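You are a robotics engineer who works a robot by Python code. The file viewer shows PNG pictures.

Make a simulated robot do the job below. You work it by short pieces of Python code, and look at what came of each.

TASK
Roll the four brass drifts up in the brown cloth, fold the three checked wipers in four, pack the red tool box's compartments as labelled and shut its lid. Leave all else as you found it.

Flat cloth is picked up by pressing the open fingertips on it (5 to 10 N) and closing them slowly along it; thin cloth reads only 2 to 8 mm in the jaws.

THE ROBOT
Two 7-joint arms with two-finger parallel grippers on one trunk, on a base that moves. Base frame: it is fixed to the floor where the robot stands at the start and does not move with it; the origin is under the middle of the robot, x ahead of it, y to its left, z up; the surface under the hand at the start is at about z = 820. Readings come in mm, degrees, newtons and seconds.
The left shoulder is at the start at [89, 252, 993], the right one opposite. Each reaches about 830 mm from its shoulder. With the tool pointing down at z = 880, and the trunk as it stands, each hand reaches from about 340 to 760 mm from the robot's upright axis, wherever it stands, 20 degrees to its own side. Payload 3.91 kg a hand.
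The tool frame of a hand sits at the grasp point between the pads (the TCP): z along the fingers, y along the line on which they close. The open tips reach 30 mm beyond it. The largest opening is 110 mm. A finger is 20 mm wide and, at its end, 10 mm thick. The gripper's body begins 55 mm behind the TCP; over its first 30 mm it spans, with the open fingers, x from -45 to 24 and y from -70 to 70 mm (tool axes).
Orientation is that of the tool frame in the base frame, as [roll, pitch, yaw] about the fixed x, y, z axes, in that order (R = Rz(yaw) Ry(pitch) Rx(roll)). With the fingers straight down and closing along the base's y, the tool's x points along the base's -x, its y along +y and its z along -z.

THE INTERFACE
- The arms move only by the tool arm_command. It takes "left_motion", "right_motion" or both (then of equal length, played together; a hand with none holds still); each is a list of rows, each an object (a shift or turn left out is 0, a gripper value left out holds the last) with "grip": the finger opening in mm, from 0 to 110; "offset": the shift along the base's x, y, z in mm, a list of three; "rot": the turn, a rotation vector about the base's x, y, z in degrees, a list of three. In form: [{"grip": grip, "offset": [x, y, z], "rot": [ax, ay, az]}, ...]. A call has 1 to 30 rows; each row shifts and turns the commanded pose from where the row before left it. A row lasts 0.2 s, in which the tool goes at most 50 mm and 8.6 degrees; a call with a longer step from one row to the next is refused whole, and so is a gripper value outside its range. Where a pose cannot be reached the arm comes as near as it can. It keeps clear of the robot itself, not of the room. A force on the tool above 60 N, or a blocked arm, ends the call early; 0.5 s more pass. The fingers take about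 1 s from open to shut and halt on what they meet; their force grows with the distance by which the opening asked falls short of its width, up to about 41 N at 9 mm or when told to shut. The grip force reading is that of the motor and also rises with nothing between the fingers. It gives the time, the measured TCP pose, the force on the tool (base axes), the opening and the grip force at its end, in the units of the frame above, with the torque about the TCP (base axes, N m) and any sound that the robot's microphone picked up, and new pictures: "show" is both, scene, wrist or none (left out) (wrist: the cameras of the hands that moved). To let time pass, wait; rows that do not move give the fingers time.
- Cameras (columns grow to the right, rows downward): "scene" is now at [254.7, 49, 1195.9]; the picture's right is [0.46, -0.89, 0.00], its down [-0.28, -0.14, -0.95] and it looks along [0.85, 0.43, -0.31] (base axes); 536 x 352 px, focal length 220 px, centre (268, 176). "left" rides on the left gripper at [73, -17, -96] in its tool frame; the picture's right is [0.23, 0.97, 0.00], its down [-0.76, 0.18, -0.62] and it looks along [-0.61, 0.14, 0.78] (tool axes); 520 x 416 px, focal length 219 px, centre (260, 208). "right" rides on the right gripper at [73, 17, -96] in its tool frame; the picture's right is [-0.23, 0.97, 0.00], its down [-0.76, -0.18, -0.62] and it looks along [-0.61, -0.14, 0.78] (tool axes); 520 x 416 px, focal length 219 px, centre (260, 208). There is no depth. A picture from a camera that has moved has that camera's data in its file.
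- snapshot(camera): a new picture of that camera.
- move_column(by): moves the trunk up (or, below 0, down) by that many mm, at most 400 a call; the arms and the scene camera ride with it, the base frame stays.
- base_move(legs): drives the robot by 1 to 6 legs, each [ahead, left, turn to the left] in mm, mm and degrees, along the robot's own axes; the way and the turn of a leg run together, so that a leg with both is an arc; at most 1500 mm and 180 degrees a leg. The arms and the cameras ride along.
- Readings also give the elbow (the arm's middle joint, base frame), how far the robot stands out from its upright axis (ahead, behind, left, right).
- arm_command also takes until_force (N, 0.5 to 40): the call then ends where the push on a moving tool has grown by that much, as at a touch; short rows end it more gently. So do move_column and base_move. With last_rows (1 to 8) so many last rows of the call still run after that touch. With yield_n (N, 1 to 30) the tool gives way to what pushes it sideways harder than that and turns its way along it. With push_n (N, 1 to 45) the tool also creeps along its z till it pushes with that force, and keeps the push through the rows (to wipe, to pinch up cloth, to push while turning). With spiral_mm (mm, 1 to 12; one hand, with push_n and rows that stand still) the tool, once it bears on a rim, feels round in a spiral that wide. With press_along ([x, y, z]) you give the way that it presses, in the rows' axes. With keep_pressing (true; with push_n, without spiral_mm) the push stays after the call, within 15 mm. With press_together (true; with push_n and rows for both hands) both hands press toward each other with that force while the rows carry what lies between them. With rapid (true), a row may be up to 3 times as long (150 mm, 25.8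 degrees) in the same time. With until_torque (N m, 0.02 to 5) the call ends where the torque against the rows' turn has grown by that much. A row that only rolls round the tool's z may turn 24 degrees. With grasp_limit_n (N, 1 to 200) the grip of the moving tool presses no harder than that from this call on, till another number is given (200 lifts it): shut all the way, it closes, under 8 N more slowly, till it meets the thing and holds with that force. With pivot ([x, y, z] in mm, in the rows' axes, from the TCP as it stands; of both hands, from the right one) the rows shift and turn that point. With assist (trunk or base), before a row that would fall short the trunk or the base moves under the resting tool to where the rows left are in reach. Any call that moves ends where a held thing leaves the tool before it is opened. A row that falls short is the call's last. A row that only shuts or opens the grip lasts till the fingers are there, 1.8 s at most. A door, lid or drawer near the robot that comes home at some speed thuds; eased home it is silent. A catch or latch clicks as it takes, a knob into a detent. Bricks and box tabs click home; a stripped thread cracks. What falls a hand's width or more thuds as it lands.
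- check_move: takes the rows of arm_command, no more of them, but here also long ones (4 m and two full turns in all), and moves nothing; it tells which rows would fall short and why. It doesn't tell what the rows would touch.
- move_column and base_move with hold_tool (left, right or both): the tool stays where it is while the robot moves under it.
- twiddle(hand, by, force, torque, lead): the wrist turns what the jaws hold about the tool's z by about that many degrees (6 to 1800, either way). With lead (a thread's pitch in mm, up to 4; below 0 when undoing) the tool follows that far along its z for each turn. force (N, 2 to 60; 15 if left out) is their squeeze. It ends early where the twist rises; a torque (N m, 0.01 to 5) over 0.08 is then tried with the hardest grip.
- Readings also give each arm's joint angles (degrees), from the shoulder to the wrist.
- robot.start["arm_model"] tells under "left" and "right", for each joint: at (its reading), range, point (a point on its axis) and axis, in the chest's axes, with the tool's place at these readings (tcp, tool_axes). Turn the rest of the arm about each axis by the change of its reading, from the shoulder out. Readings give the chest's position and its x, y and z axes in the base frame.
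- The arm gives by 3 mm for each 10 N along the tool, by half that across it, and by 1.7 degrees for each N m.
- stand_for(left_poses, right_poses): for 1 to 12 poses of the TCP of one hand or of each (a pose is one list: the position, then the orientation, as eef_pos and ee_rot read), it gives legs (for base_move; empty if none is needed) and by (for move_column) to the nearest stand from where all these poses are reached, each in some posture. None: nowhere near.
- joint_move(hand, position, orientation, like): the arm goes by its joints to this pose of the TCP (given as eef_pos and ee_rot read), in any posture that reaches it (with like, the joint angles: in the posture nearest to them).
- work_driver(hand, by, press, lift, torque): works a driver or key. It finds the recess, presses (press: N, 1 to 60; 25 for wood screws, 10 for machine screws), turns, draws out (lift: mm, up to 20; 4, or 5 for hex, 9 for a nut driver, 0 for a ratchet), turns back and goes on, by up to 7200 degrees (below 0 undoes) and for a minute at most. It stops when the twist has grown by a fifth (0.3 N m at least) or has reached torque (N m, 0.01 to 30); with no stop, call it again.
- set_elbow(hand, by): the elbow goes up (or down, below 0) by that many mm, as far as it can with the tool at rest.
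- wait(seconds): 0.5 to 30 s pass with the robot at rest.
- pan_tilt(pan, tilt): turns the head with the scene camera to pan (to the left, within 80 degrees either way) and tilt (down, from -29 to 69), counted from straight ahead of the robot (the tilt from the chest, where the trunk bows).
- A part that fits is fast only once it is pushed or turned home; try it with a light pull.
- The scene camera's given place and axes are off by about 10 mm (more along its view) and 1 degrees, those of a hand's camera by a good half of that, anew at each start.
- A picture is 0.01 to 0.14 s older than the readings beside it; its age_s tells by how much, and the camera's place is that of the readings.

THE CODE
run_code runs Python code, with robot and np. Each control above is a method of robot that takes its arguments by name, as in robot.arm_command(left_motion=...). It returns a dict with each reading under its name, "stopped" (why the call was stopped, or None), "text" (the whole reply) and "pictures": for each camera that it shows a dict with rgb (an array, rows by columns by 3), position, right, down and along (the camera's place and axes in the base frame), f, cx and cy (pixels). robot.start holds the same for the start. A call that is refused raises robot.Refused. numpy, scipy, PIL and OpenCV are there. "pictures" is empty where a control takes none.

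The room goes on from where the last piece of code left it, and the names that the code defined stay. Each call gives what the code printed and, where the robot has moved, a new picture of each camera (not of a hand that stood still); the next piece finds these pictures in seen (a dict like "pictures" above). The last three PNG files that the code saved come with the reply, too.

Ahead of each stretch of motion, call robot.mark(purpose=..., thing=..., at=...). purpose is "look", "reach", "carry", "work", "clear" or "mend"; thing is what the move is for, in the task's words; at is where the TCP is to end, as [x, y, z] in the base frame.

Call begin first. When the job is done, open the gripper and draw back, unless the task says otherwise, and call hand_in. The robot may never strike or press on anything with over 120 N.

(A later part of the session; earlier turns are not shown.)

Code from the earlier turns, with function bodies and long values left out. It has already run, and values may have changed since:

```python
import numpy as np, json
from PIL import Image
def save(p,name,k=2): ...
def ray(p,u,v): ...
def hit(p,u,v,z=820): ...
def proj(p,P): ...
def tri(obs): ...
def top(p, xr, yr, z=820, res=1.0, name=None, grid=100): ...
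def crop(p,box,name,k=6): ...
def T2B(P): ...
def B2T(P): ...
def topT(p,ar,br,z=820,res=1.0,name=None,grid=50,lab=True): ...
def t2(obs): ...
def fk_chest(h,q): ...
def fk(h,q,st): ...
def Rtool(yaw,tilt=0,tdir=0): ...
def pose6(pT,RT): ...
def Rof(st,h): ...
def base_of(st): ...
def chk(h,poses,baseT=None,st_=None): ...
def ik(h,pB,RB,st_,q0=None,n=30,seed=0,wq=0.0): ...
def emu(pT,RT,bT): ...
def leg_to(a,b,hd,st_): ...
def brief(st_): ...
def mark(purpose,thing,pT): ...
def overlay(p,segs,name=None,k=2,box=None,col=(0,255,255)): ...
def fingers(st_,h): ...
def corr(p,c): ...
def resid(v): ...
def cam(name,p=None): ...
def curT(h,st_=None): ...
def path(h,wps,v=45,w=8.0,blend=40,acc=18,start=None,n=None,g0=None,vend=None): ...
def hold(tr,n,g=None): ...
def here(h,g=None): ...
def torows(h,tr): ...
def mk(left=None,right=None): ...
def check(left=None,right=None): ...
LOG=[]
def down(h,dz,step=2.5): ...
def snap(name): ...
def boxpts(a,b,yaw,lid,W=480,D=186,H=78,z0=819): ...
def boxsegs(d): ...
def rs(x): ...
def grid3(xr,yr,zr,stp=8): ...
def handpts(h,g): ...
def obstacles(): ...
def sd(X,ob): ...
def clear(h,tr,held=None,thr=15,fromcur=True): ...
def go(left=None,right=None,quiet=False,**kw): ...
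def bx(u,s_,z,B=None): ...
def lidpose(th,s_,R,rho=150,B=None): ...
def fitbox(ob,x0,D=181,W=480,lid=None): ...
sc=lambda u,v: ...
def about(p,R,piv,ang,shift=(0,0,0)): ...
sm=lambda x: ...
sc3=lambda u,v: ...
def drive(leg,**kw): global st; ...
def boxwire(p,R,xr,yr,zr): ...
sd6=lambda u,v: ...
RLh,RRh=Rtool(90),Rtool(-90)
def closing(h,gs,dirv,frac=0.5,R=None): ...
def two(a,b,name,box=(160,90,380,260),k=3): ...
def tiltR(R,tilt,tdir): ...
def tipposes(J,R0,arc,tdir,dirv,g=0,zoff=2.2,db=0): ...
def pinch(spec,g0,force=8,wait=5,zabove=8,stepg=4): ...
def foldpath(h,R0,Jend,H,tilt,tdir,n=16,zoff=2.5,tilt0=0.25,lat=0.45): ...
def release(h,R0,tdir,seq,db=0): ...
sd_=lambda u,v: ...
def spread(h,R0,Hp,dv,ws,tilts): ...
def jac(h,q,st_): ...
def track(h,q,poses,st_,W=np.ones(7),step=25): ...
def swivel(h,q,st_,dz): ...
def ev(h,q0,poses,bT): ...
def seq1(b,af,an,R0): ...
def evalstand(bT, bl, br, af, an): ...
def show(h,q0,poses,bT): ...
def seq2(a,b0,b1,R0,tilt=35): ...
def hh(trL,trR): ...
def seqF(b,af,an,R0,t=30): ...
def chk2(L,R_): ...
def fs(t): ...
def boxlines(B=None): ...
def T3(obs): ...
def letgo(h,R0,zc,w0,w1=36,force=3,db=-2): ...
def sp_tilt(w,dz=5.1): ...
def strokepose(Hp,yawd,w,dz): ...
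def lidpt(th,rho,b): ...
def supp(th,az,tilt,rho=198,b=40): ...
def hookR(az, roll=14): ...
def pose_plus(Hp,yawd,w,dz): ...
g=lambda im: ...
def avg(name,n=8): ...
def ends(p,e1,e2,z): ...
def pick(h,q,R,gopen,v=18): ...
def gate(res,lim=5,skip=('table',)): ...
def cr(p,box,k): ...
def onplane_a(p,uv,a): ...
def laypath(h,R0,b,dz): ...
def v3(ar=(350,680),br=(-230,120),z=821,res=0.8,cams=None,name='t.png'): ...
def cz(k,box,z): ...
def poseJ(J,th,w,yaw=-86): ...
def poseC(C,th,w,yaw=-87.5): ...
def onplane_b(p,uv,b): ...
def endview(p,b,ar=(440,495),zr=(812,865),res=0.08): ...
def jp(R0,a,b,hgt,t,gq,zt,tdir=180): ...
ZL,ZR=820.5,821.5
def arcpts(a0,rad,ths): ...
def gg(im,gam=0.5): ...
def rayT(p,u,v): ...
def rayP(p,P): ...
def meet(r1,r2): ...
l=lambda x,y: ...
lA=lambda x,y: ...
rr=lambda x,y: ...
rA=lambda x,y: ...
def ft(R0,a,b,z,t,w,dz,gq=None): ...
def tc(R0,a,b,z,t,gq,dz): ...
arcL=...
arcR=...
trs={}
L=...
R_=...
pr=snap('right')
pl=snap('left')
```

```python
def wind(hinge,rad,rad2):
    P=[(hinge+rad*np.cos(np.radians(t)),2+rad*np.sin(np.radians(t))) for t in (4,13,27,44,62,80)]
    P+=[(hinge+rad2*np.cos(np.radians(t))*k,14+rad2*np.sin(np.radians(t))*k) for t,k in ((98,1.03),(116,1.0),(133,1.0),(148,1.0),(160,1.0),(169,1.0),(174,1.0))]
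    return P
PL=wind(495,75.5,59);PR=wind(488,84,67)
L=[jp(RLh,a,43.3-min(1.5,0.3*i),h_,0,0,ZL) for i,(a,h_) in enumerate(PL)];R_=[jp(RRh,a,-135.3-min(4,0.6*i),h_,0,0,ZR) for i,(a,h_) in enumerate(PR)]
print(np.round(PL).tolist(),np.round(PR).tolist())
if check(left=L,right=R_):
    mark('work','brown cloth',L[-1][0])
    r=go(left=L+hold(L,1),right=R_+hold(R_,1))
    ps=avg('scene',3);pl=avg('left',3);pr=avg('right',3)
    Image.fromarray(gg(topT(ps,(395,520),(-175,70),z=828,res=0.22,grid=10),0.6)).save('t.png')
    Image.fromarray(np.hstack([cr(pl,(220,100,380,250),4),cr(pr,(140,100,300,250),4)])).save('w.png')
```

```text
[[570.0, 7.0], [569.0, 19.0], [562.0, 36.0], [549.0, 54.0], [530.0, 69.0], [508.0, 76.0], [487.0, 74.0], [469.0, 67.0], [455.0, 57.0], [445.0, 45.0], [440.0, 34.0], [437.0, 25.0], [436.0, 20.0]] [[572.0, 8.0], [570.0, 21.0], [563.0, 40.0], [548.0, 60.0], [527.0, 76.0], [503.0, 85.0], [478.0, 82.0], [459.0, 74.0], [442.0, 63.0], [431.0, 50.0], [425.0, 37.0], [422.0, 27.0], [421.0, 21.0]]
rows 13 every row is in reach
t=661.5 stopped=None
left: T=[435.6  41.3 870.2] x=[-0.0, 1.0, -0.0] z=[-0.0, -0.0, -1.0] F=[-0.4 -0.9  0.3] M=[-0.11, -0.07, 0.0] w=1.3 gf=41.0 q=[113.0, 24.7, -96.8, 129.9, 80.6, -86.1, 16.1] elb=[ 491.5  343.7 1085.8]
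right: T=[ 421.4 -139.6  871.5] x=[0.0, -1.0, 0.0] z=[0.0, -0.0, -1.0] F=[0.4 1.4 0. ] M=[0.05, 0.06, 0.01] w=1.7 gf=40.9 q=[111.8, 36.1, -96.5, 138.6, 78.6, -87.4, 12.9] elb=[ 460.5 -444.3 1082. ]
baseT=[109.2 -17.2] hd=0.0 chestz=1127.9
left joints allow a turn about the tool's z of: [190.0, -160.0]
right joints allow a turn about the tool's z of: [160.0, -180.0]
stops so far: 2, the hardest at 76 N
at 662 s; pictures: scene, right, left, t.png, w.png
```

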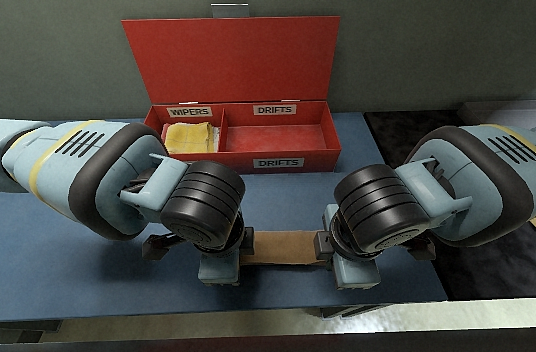

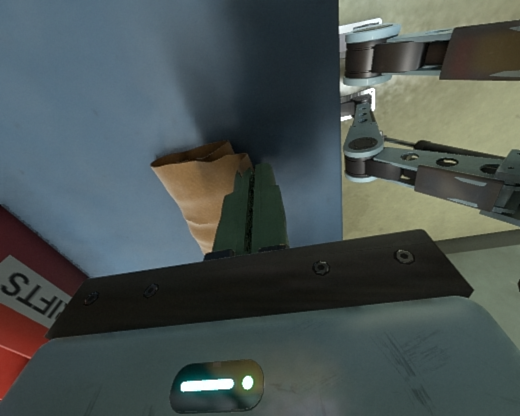

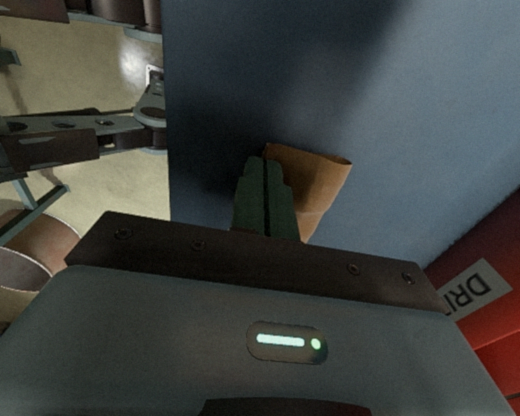

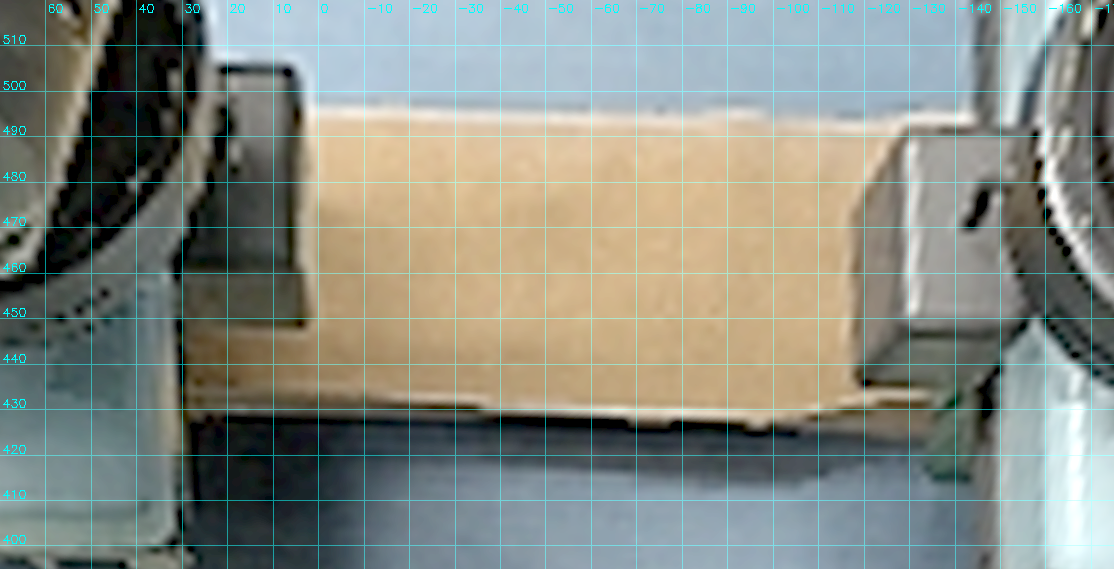

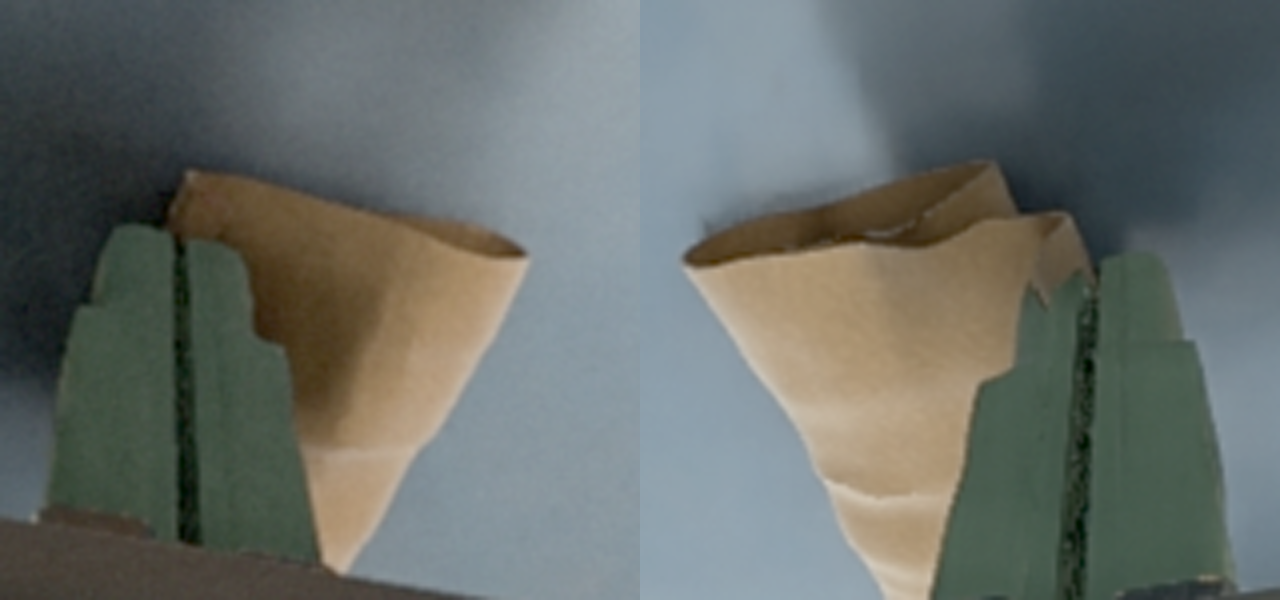

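```python
sl=[(433,16,0),(431,11,0),(430.5,6,0),(430.5,4.5,0),(429,4,14),(425,4,15),(420,4,15),(416,6,16),(414,15,18),(417,28,22),(430,40,24),(448,44,26),(461,43,26),(465,41,26)]
sr=[(419,16,0),(418,10,0),(419,5,0),(420,3.5,0),(418,3,14),(413,3,15),(408,3,15),(404,6,16),(402,15,18),(406,29,22),(422,42,24),(442,46,26),(457,44,26),(462,42,26)]
L=[jp(RLh,a,41.3,h_,0,gq,ZL) for a,h_,gq in sl];R_=[jp(RRh,a,-139.3-(4.5 if i>10 else 0),h_,0,gq,ZR) for i,(a,h_,gq) in enumerate(sr)]
if check(left=L,right=R_):
    mark('work','brown cloth',L[-1][0])
    r=go(left=L,right=R_)
    ps=avg('scene',3);pl=avg('left',3);pr=avg('right',3)
    Image.fromarray(g(np.hstack([topT(pl,(395,520),(-20,70),z=824,res=0.22,grid=10),topT(ps,(395,520),(-140,35),z=830,res=0.22,grid=10),topT(pr,(395,520),(-175,-85),z=824,res=0.22,grid=10)]))).save('t.png')
    Image.fromarray(np.hstack([cr(pl,(190,100,340,230),4),cr(pr,(190,100,340,230),4)])).save('w.png')
```

```text
rows 14 every row is in reach
t=664.9 stopped=None
left: T=[465.2  42.  891.1] x=[0.0, 1.0, -0.0] z=[-0.0, -0.0, -1.0] F=[-0.4  0.5  0.4] M=[-0.05, -0.07, 0.0] w=26.4 gf=0.0 q=[115.6, 25.7, -94.6, 125.6, 84.7, -86.6, 10.0] elb=[ 490.5  349.3 1102.1]
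right: T=[ 461.5 -143.7  893.2] x=[0.0, -1.0, 0.0] z=[-0.0, -0.0, -1.0] F=[ 0.1  0.2 -0.1] M=[-0.03, 0.02, 0.01] w=25.4 gf=0.0 q=[114.5, 37.7, -93.4, 132.3, 84.0, -87.8, 4.6] elb=[ 456.9 -451.6 1097.9]
baseT=[109.2 -17.2] hd=0.0 chestz=1128.3
left joints allow a turn about the tool's z of: [180.0, -160.0]
right joints allow a turn about the tool's z of: [170.0, -170.0]
stops so far: 2, the hardest at 76 N
at 665 s; pictures: scene, right, left, t.png, w.png
```

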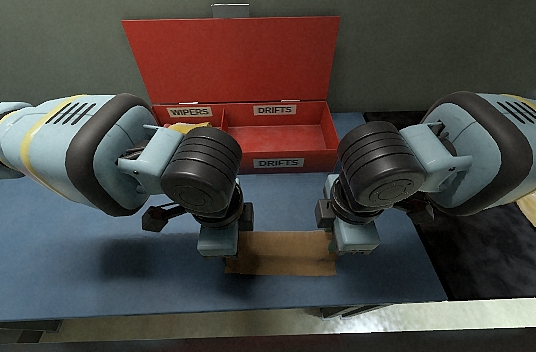

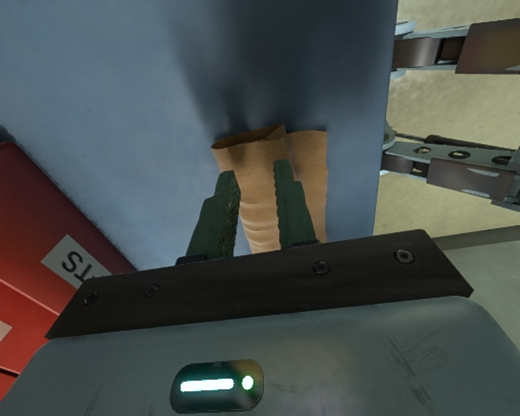

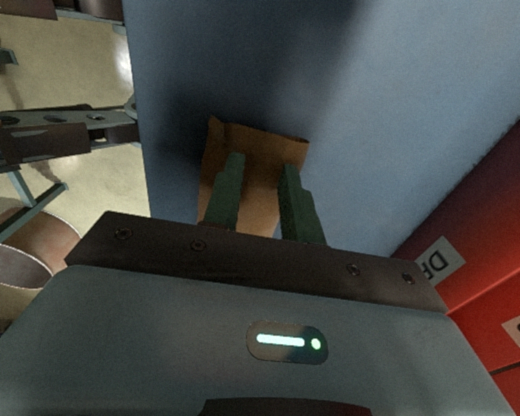

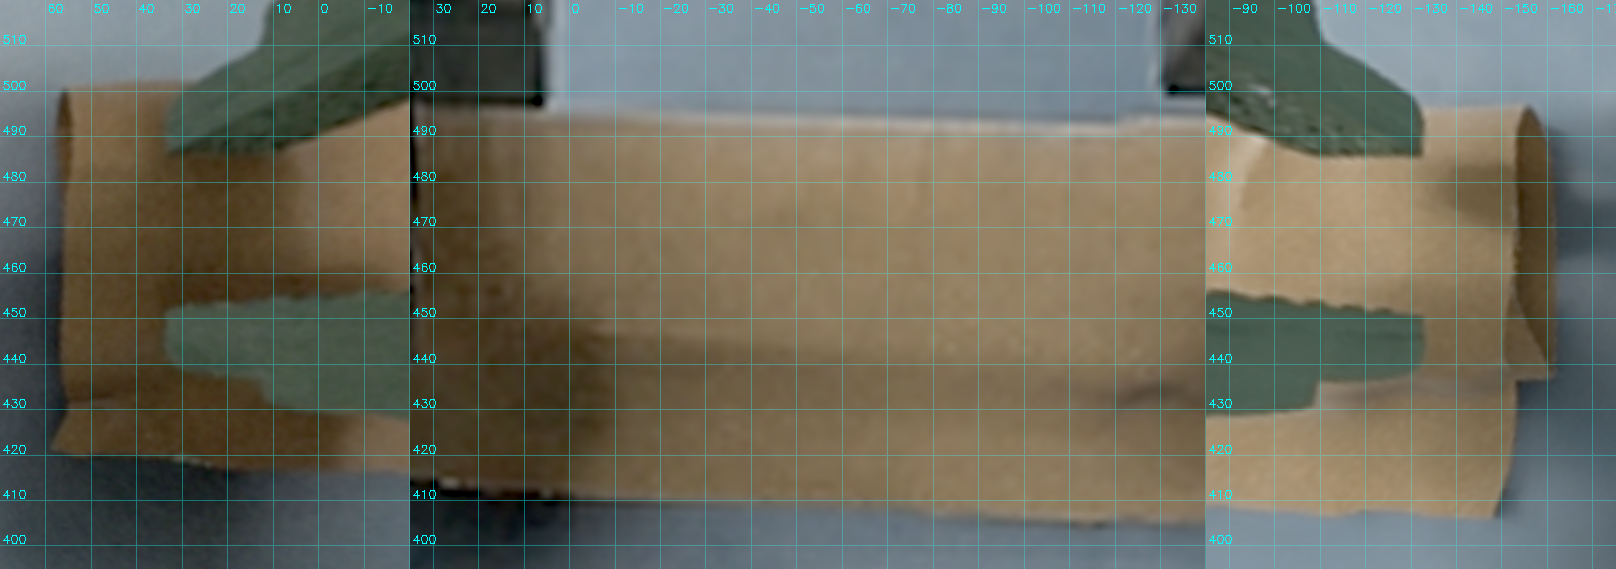

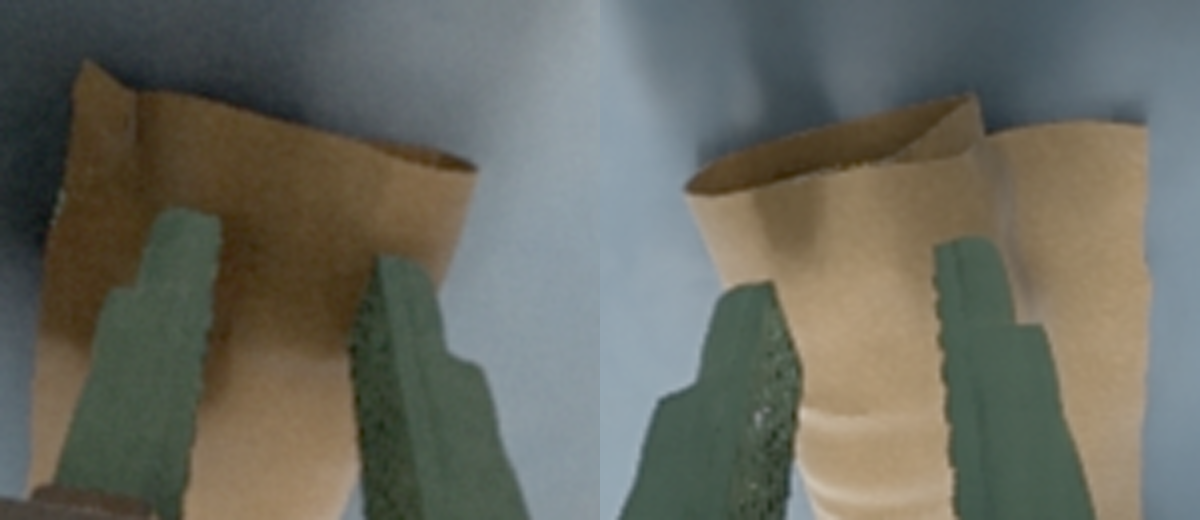

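```python
L=path('left',[((458.5,40,866),RLh,27)],v=9,acc=5);R_=path('right',[((459,-142,867),RRh,27)],v=9,acc=5,n=len(L))
L+=hold(L,len(R_)-len(L))
mark('reach','roll of drifts in the brown cloth',(458.5,40,850))
go(left=L,right=R_,quiet=True)
r=pinch({'left':((458.5,40),RLh,(0,0,0)),'right':((459,-142),RRh,(0,0,0))},27,force=9,stepg=3,wait=5,zabove=9)
pr=snap('right');pl=snap('left');ps=snap('scene')
Image.fromarray(np.hstack([cr(pl,(190,110,340,240),4),cr(pr,(180,110,330,240),4)])).save('w.png')
Image.fromarray(g(topT(ps,(395,520),(-140,35),z=830,res=0.22,grid=10))).save('t.png')
```

```text
t=675.8 stopped=None
left: T=[457.9  39.5 852.7] x=[0.01, 1.0, -0.0] z=[-0.0, 0.0, -1.0] F=[-1.4  2.6  8.1] M=[-0.12, -0.02, -0.01] w=4.3 gf=9.6 q=[111.3, 24.8, -98.0, 125.0, 78.6, -84.8, 10.9] elb=[ 489.5  344.5 1076.1]
right: T=[ 458.5 -141.4  852. ] x=[-0.01, -1.0, -0.01] z=[0.0, 0.01, -1.0] F=[ 0.9 -1.2  9.8] M=[0.06, 0.07, 0.0] w=3.0 gf=7.0 q=[109.4, 37.3, -96.6, 131.2, 76.6, -85.3, 5.1] elb=[ 455.3 -449.8 1072.1]
baseT=[109.1 -17.3] hd=0.0 chestz=1128.2
left joints allow a turn about the tool's z of: [180.0, -170.0]
right joints allow a turn about the tool's z of: [170.0, -180.0]
stops so far: 2, the hardest at 76 N
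at 676 s; pictures: scene, right, left, w.png, t.png
```

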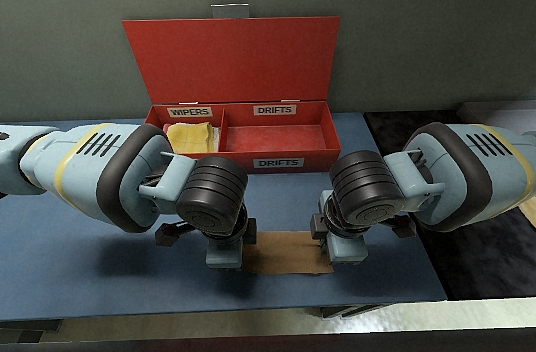

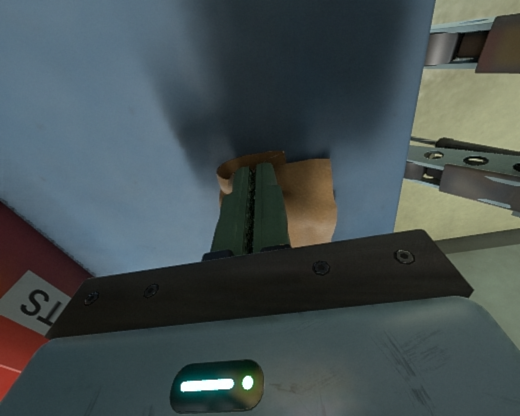

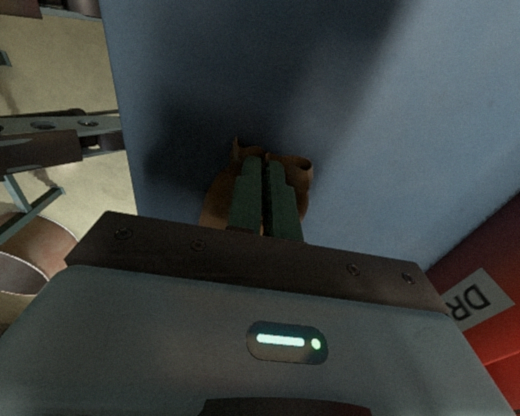

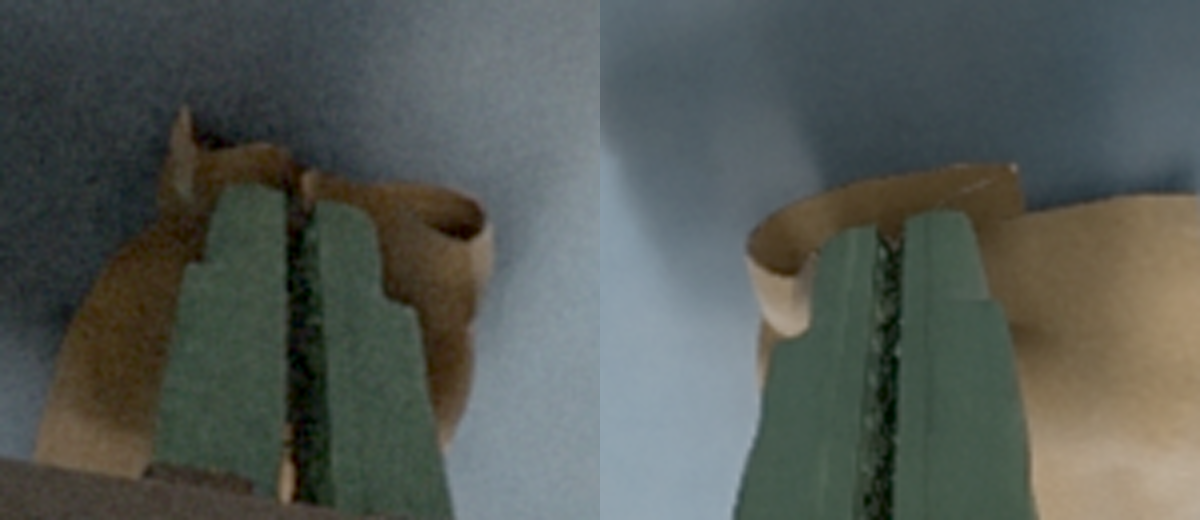

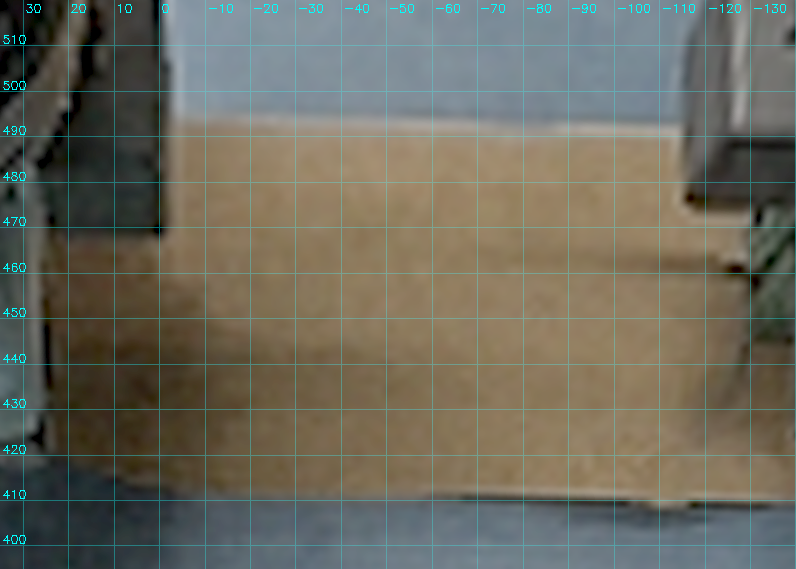

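```python
rows=[{'grip':0}]*4
st=robot.arm_command(left_motion=rows,right_motion=rows,grasp_limit_n=40);LOG.append(st);brief(st)
pr=avg('right',4);pl=avg('left',4)
Image.fromarray(np.hstack([cr(pl,(215,125,325,215),6),cr(pr,(200,130,310,220),6)])).save('w.png')
```

```text
t=676.7 stopped=None
left: T=[458.   39.5 852.7] x=[0.01, 1.0, -0.0] z=[-0.0, 0.0, -1.0] F=[-1.6  2.3  8.4] M=[-0.11, -0.01, -0.02] w=4.3 gf=9.4 q=[111.3, 24.8, -98.0, 125.0, 78.6, -84.8, 10.9] elb=[ 489.5  344.5 1076.1]
right: T=[ 458.5 -141.3  852. ] x=[-0.01, -1.0, -0.01] z=[0.0, 0.01, -1.0] F=[ 0.6 -1.1 10. ] M=[0.02, 0.07, 0.0] w=3.3 gf=6.6 q=[109.4, 37.3, -96.6, 131.2, 76.6, -85.4, 5.1] elb=[ 455.3 -449.8 1072.1]
baseT=[109.2 -17.2] hd=0.0 chestz=1128.2
left joints allow a turn about the tool's z of: [180.0, -170.0]
right joints allow a turn about the tool's z of: [170.0, -180.0]
stops so far: 2, the hardest at 76 N
at 677 s; pictures: scene, w.png
```

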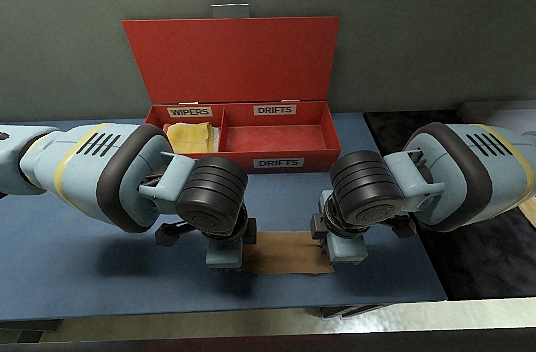

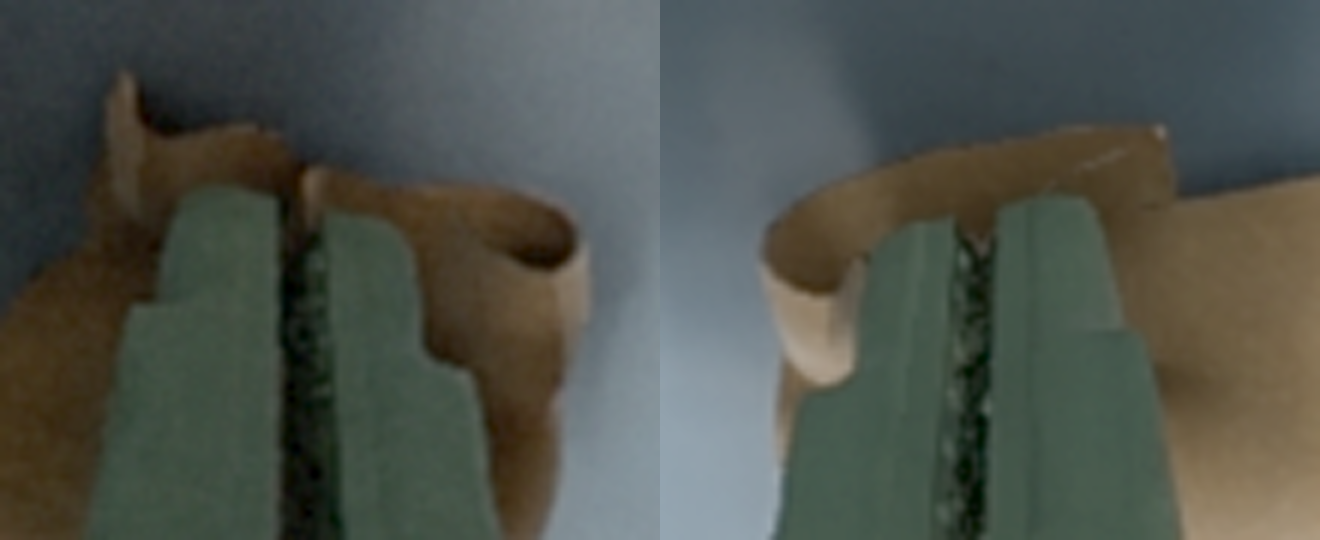

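```python
p,_=curT('left');q,_=curT('right')
dz=[2.5,5,8,11,14,17,20,22.5,24,24,24]
L=[(p+[1*d/24*3,-2*d/24,d],RLh,0) for d in dz];R_=[(q+[1*d/24*2,2*d/24,d+0.5],RRh,0) for d in dz]
mark('carry','roll of drifts in the brown cloth',(735,35,865))
r=go(left=L,right=R_)
pr=avg('right',3);pl=avg('left',3);ps=snap('scene')
Image.fromarray(np.hstack([cr(pl,(190,110,340,240),4),cr(pr,(180,110,330,240),4)])).save('w.png')
Image.fromarray(g(topT(ps,(395,520),(-140,35),z=830,res=0.22,grid=10))).save('t.png')
```

```text
t=679.0 stopped=None
left: T=[461.6  38.5 872.2] x=[-0.0, 1.0, -0.0] z=[-0.0, -0.0, -1.0] F=[-0.4 -0.  -2. ] M=[-0.07, -0.03, -0.01] w=3.6 gf=6.7 q=[113.0, 24.9, -95.7, 125.2, 81.6, -86.3, 11.1] elb=[ 490.9  345.2 1087.1]
right: T=[ 461.  -140.3  873. ] x=[0.0, -1.0, 0.0] z=[0.0, -0.0, -1.0] F=[-0.1  0.3 -1.1] M=[-0.02, 0.05, 0.02] w=2.6 gf=4.6 q=[111.6, 36.9, -94.5, 131.6, 80.2, -87.4, 4.9] elb=[ 458.1 -447.7 1083.2]
baseT=[109.2 -17.2] hd=0.0 chestz=1128.2
left joints allow a turn about the tool's z of: [180.0, -170.0]
right joints allow a turn about the tool's z of: [170.0, -180.0]
stops so far: 2, the hardest at 76 N
at 681 s; pictures: scene, right, left, w.png, t.png
```

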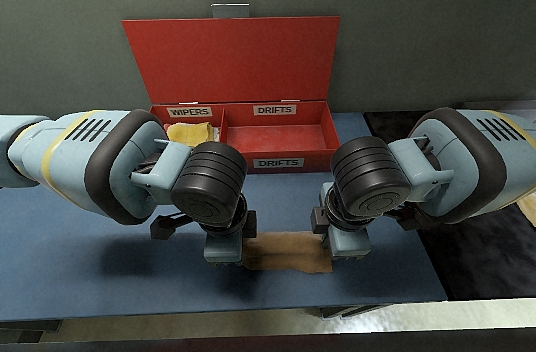

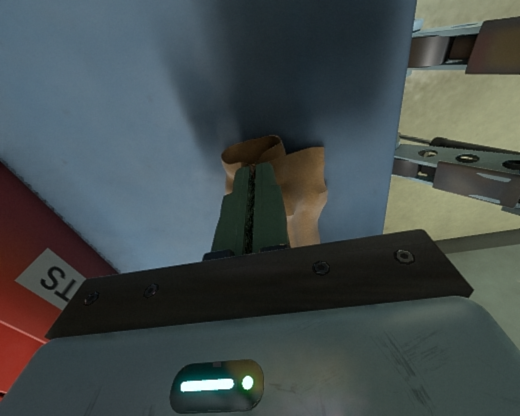

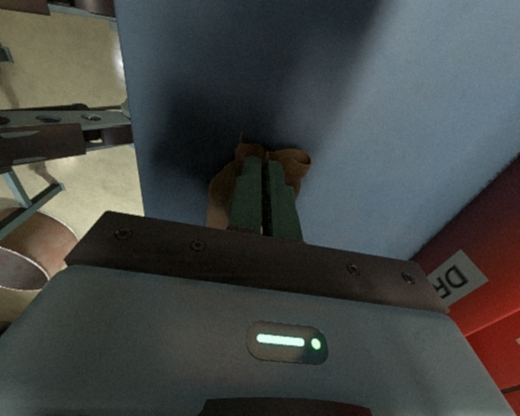

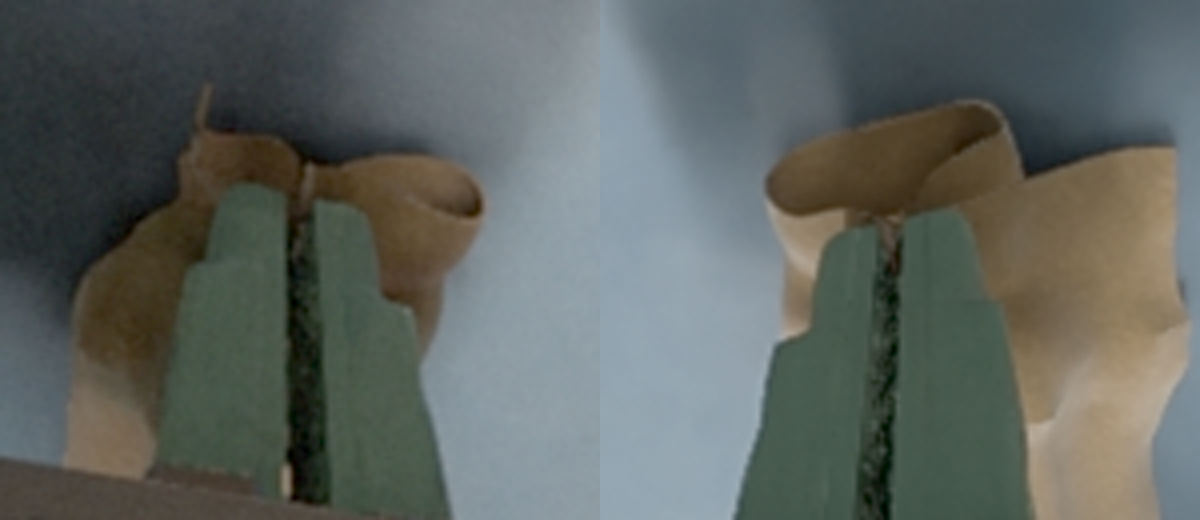

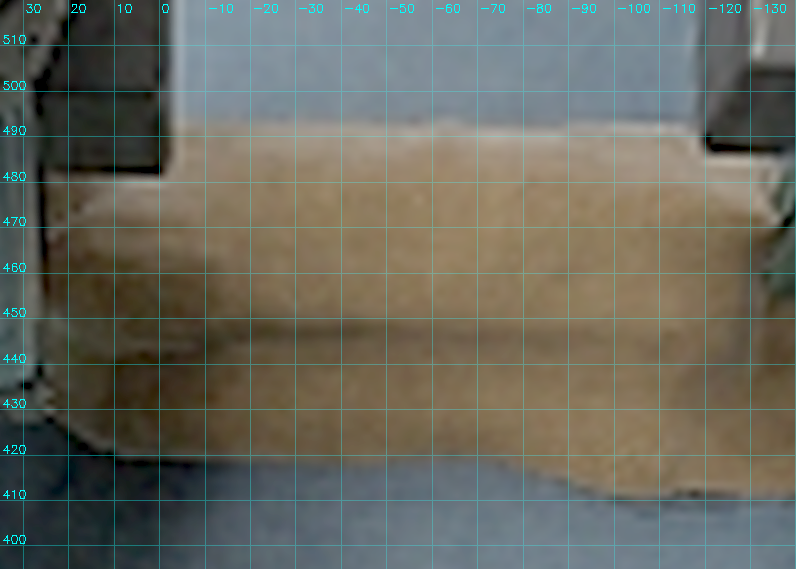

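```python
rows=[{'grip':0}]*5
st=robot.arm_command(left_motion=rows,right_motion=rows,grasp_limit_n=25);LOG.append(st);brief(st)
print(st['text'][:300])
```

```text
t=686.3 stopped=None
left: T=[461.6  38.1 872. ] x=[-0.0, 1.0, -0.0] z=[-0.01, -0.0, -1.0] F=[-0.5  0.1 -2.1] M=[-0.08, -0.07, 0.0] w=3.0 gf=26.5 q=[112.9, 24.8, -95.7, 125.1, 81.7, -86.3, 11.1] elb=[ 490.5  344.  1086.1]
right: T=[ 460.9 -140.4  872.9] x=[0.0, -1.0, 0.0] z=[0.0, -0.0, -1.0] F=[-0.3  0.2 -1.6] M=[-0.02, 0.03, 0.02] w=2.0 gf=25.6 q=[111.5, 36.8, -94.5, 131.5, 80.3, -87.4, 4.8] elb=[ 458.1 -447.7 1083.2]
baseT=[109.2 -17.2] hd=0.0 chestz=1128.2
left joints allow a turn about the tool's z of: [180.0, -170.0]
right joints allow a turn about the tool's z of: [170.0, -180.0]
stops so far: 2, the hardest at 76 N
time_s: 686.3
left_eef_pos: [419.0, 197.3, 872.0]
left_ee_rot: [-179.7, 0.0, 110.7]
left_force: [-0.5, -0.1, -2.1]
left_mean force: [-0.34, -0.14, -2.16]
left_moment: [-0.08, -0.07, 0.0]
left_grip_width: 3.0
left_grip_force: 26.5
left_joint angles: [112.9, 24.8, -95.7, 125.1, 81.7, -86.3, 11.1]
left
at 686 s; pictures: scene
```

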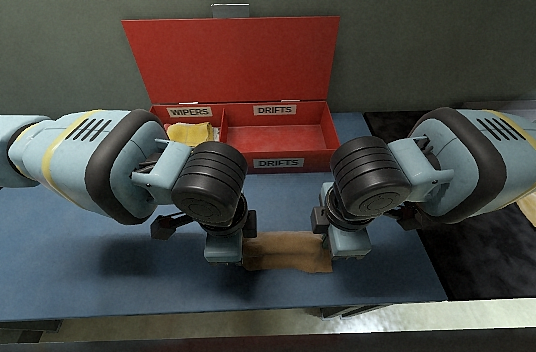

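```python
p,_=curT('left');q,_=curT('right')
dz=[2,4.5,7,9.5,12,14,16,16,16,16]
L=[(p+[0,-1.5*d/16,d],RLh,0) for d in dz];R_=[(q+[0,1.5*d/16,d],RRh,0) for d in dz]
r=go(left=L,right=R_)
print(st['left_mean force'],st['right_mean force'])
pr=avg('right',3);pl=avg('left',3);ps=avg('scene',3)
Image.fromarray(np.hstack([cr(pl,(190,110,340,240),4),cr(pr,(180,110,330,240),4)])).save('w.png')
Image.fromarray(g(topT(ps,(395,520),(-140,35),z=830,res=0.22,grid=10))).save('t.png')
```

```text
t=692.7 stopped=None
left: T=[461.8  35.8 888.8] x=[-0.0, 1.0, 0.0] z=[0.0, 0.0, -1.0] F=[-0.4  0.1 -3.5] M=[-0.08, -0.08, 0.0] w=3.0 gf=25.3 q=[114.4, 24.5, -94.0, 125.6, 83.7, -87.5, 11.7] elb=[ 492.1  342.5 1095.1]
right: T=[ 460.6 -138.1  888.5] x=[0.0, -1.0, 0.0] z=[0.0, -0.0, -1.0] F=[-0.   0.2 -1.9] M=[-0.06, 0.03, 0.02] w=2.0 gf=25.8 q=[113.0, 36.4, -92.8, 131.9, 82.8, -88.6, 5.3] elb=[ 460.2 -445.5 1091.1]
baseT=[109.2 -17.2] hd=0.0 chestz=1128.2
left joints allow a turn about the tool's z of: [180.0, -160.0]
right joints allow a turn about the tool's z of: [170.0, -170.0]
stops so far: 2, the hardest at 76 N
[-0.32, 0.13, -3.4] [-0.08, 0.16, -1.66]
at 693 s; pictures: scene, right, left, w.png, t.png
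```

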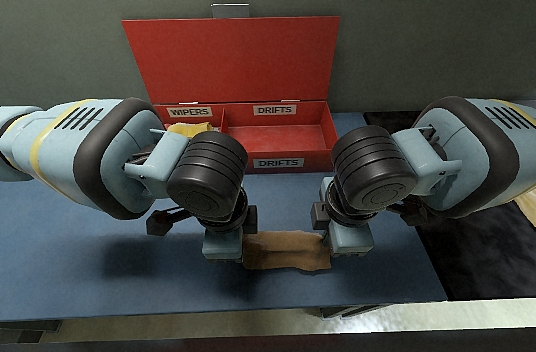

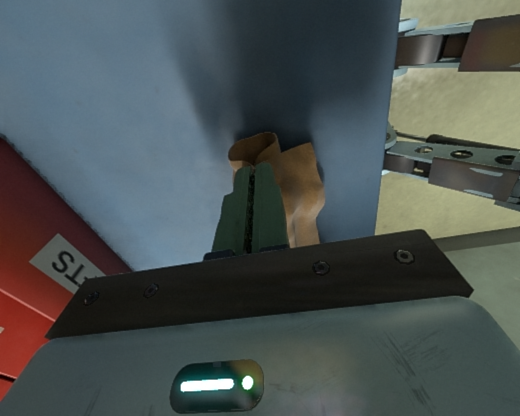

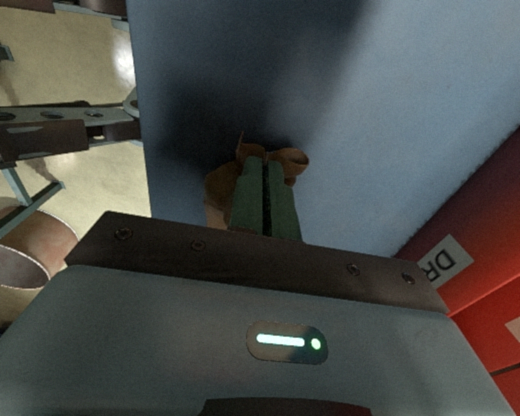

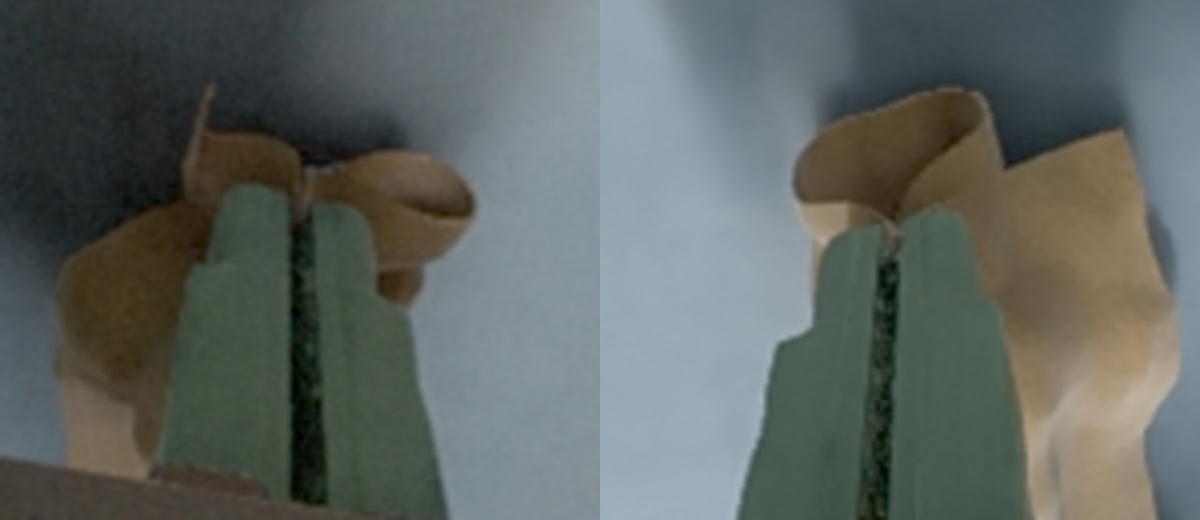

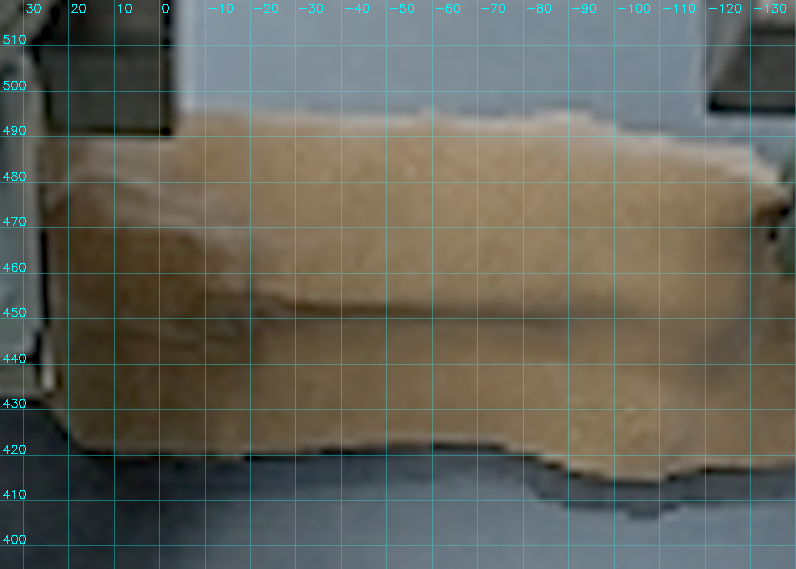

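```python
p,_=curT('left');q,_=curT('right')
dz=[2,4.5,7,9.5,12,14,14,14,14,14,14,14]
L=[(p+[0,0,d*0.7],RLh,0) for d in dz];R_=[(q+[0,0,d*1.05],RRh,0) for d in dz]
r=go(left=L,right=R_)
print(st['left_mean force'],st['right_mean force'])
pr=avg('right',3);pl=avg('left',3);ps=avg('scene',3)
Image.fromarray(np.hstack([cr(pl,(190,110,340,240),4),cr(pr,(180,110,330,240),4)])).save('w.png')
Image.fromarray(g(topT(ps,(395,520),(-140,35),z=830,res=0.22,grid=10))).save('t.png')
```

```text
t=695.2 stopped=None
left: T=[461.8  36.4 898.6] x=[0.01, 1.0, -0.0] z=[0.0, -0.0, -1.0] F=[-0.4  0.3 -3.5] M=[-0.09, -0.09, 0.0] w=2.6 gf=25.7 q=[115.3, 24.7, -92.9, 125.8, 85.2, -88.2, 11.2] elb=[ 492.6  343.2 1101. ]
right: T=[ 460.8 -138.2  902.4] x=[-0.01, -1.0, -0.0] z=[-0.0, 0.0, -1.0] F=[-0.   0.5 -4. ] M=[-0.06, 0.01, 0.03] w=2.0 gf=25.2 q=[114.2, 36.8, -91.2, 132.3, 85.1, -89.3, 5.7] elb=[ 460.7 -447.7 1098. ]
baseT=[109.2 -17.2] hd=0.0 chestz=1128.2
left joints allow a turn about the tool's z of: [180.0, -160.0]
right joints allow a turn about the tool's z of: [170.0, -170.0]
stops so far: 2, the hardest at 76 N
[-0.44, 0.1, -3.49] [-0.18, 0.5, -3.94]
at 695 s; pictures: scene, right, left, w.png, t.png
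```

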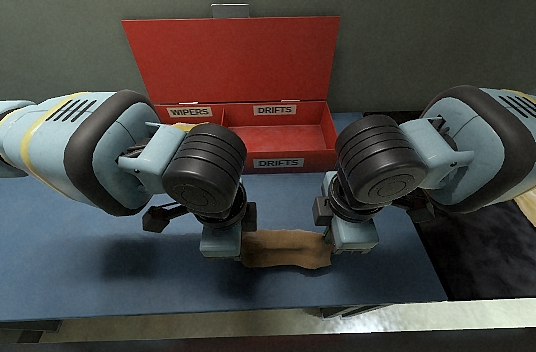

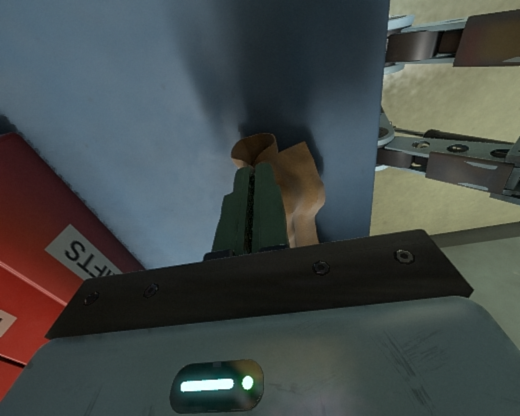

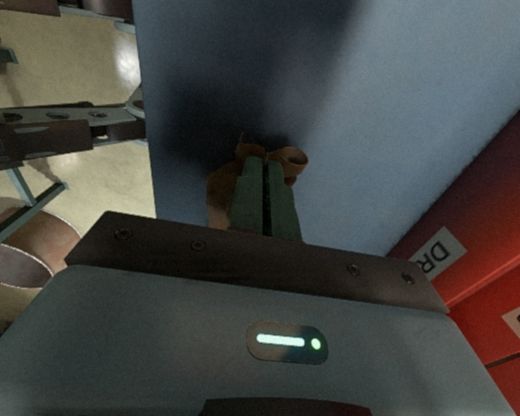

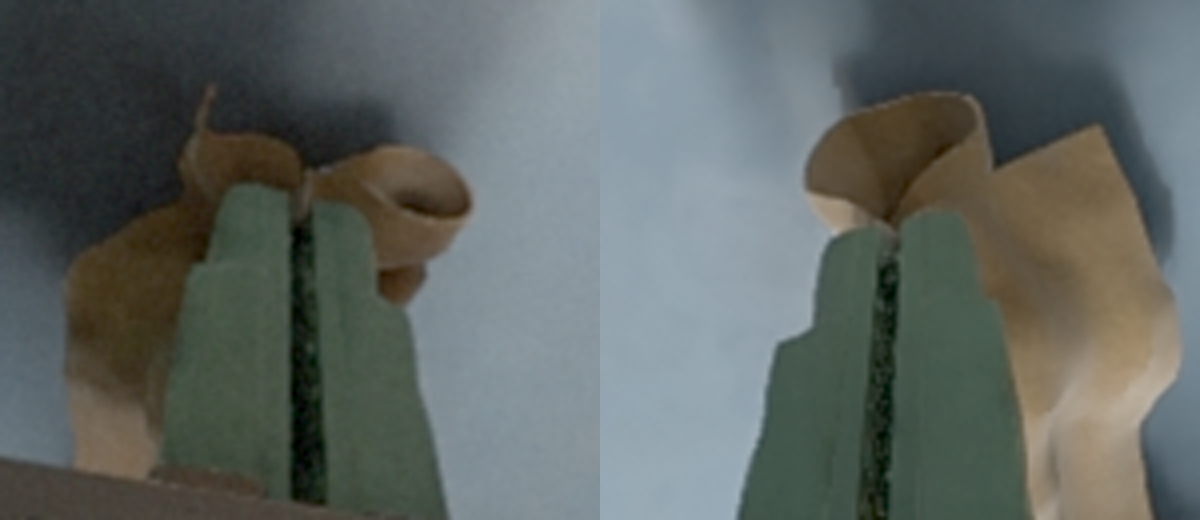

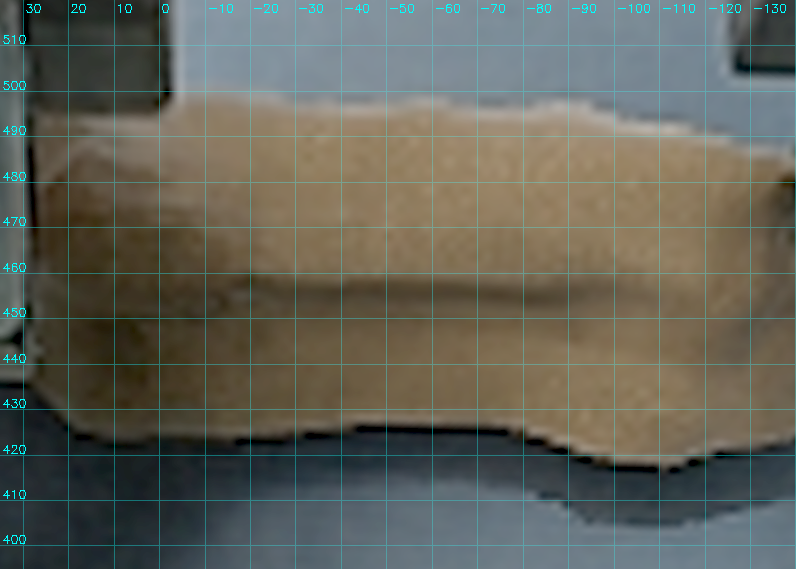

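```python
pr0,pl0=pr,pl
r_=robot.wait(seconds=3.0);st=r_;print(r_['left_grip_width'],r_['right_grip_width'],r_['left_force'],r_['right_force'])
pr=avg('right',3);pl=avg('left',3)
Image.fromarray(np.vstack([np.hstack([cr(pl0,(190,110,340,220),4),cr(pr0,(180,110,330,220),4)]),np.hstack([cr(pl,(190,110,340,220),4),cr(pr,(180,110,330,220),4)])])).save('w.png')
def carry(h,R0,b,dz): return path(h,[((500,b,935+dz),R0,0),((585,b,992+dz),R0,0),((715,b,992+dz),R0,0),((752,b,965+dz),R0,0),((752,b,915+dz),R0,0)],v=24,acc=4,blend=30)
L=carry('left',RLh,36.3,0);R_=carry('right',RRh,-138.2,11)
n=max(len(L),len(R_));L+=hold(L,n-len(L));R_+=hold(R_,n-len(R_));print(n,min(hh(L,R_)),np.abs(np.array([a[0][0]-b[0][0] for a,b in zip(L,R_)])).max())
SL=grid3((-120,25),(-45,45),(30,70),8);SR=grid3((-120,25),(-45,45),(30,81),8)
clear('left',L,held=SL,thr=20);clear('right',R_,held=SR,thr=20)
check(left=L+[(np.array([740,36.3,z]),RLh,0) for z in (885,856)],right=R_+[(np.array([740,-138,z]),RRh,0) for z in (890,857)])
```

```text
2.6 2.0 [-0.3, 0.0, -3.6] [-0.1, 0.6, -4.0]
22 45 3.7447585458673984
left clearance: {'held-div': (19.2, 17), 'held-table': (12.4, 1)}
right clearance: {'held-table': (5.3, 1)}
rows 24 every row is in reach
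at 698 s; pictures: scene, w.png
```

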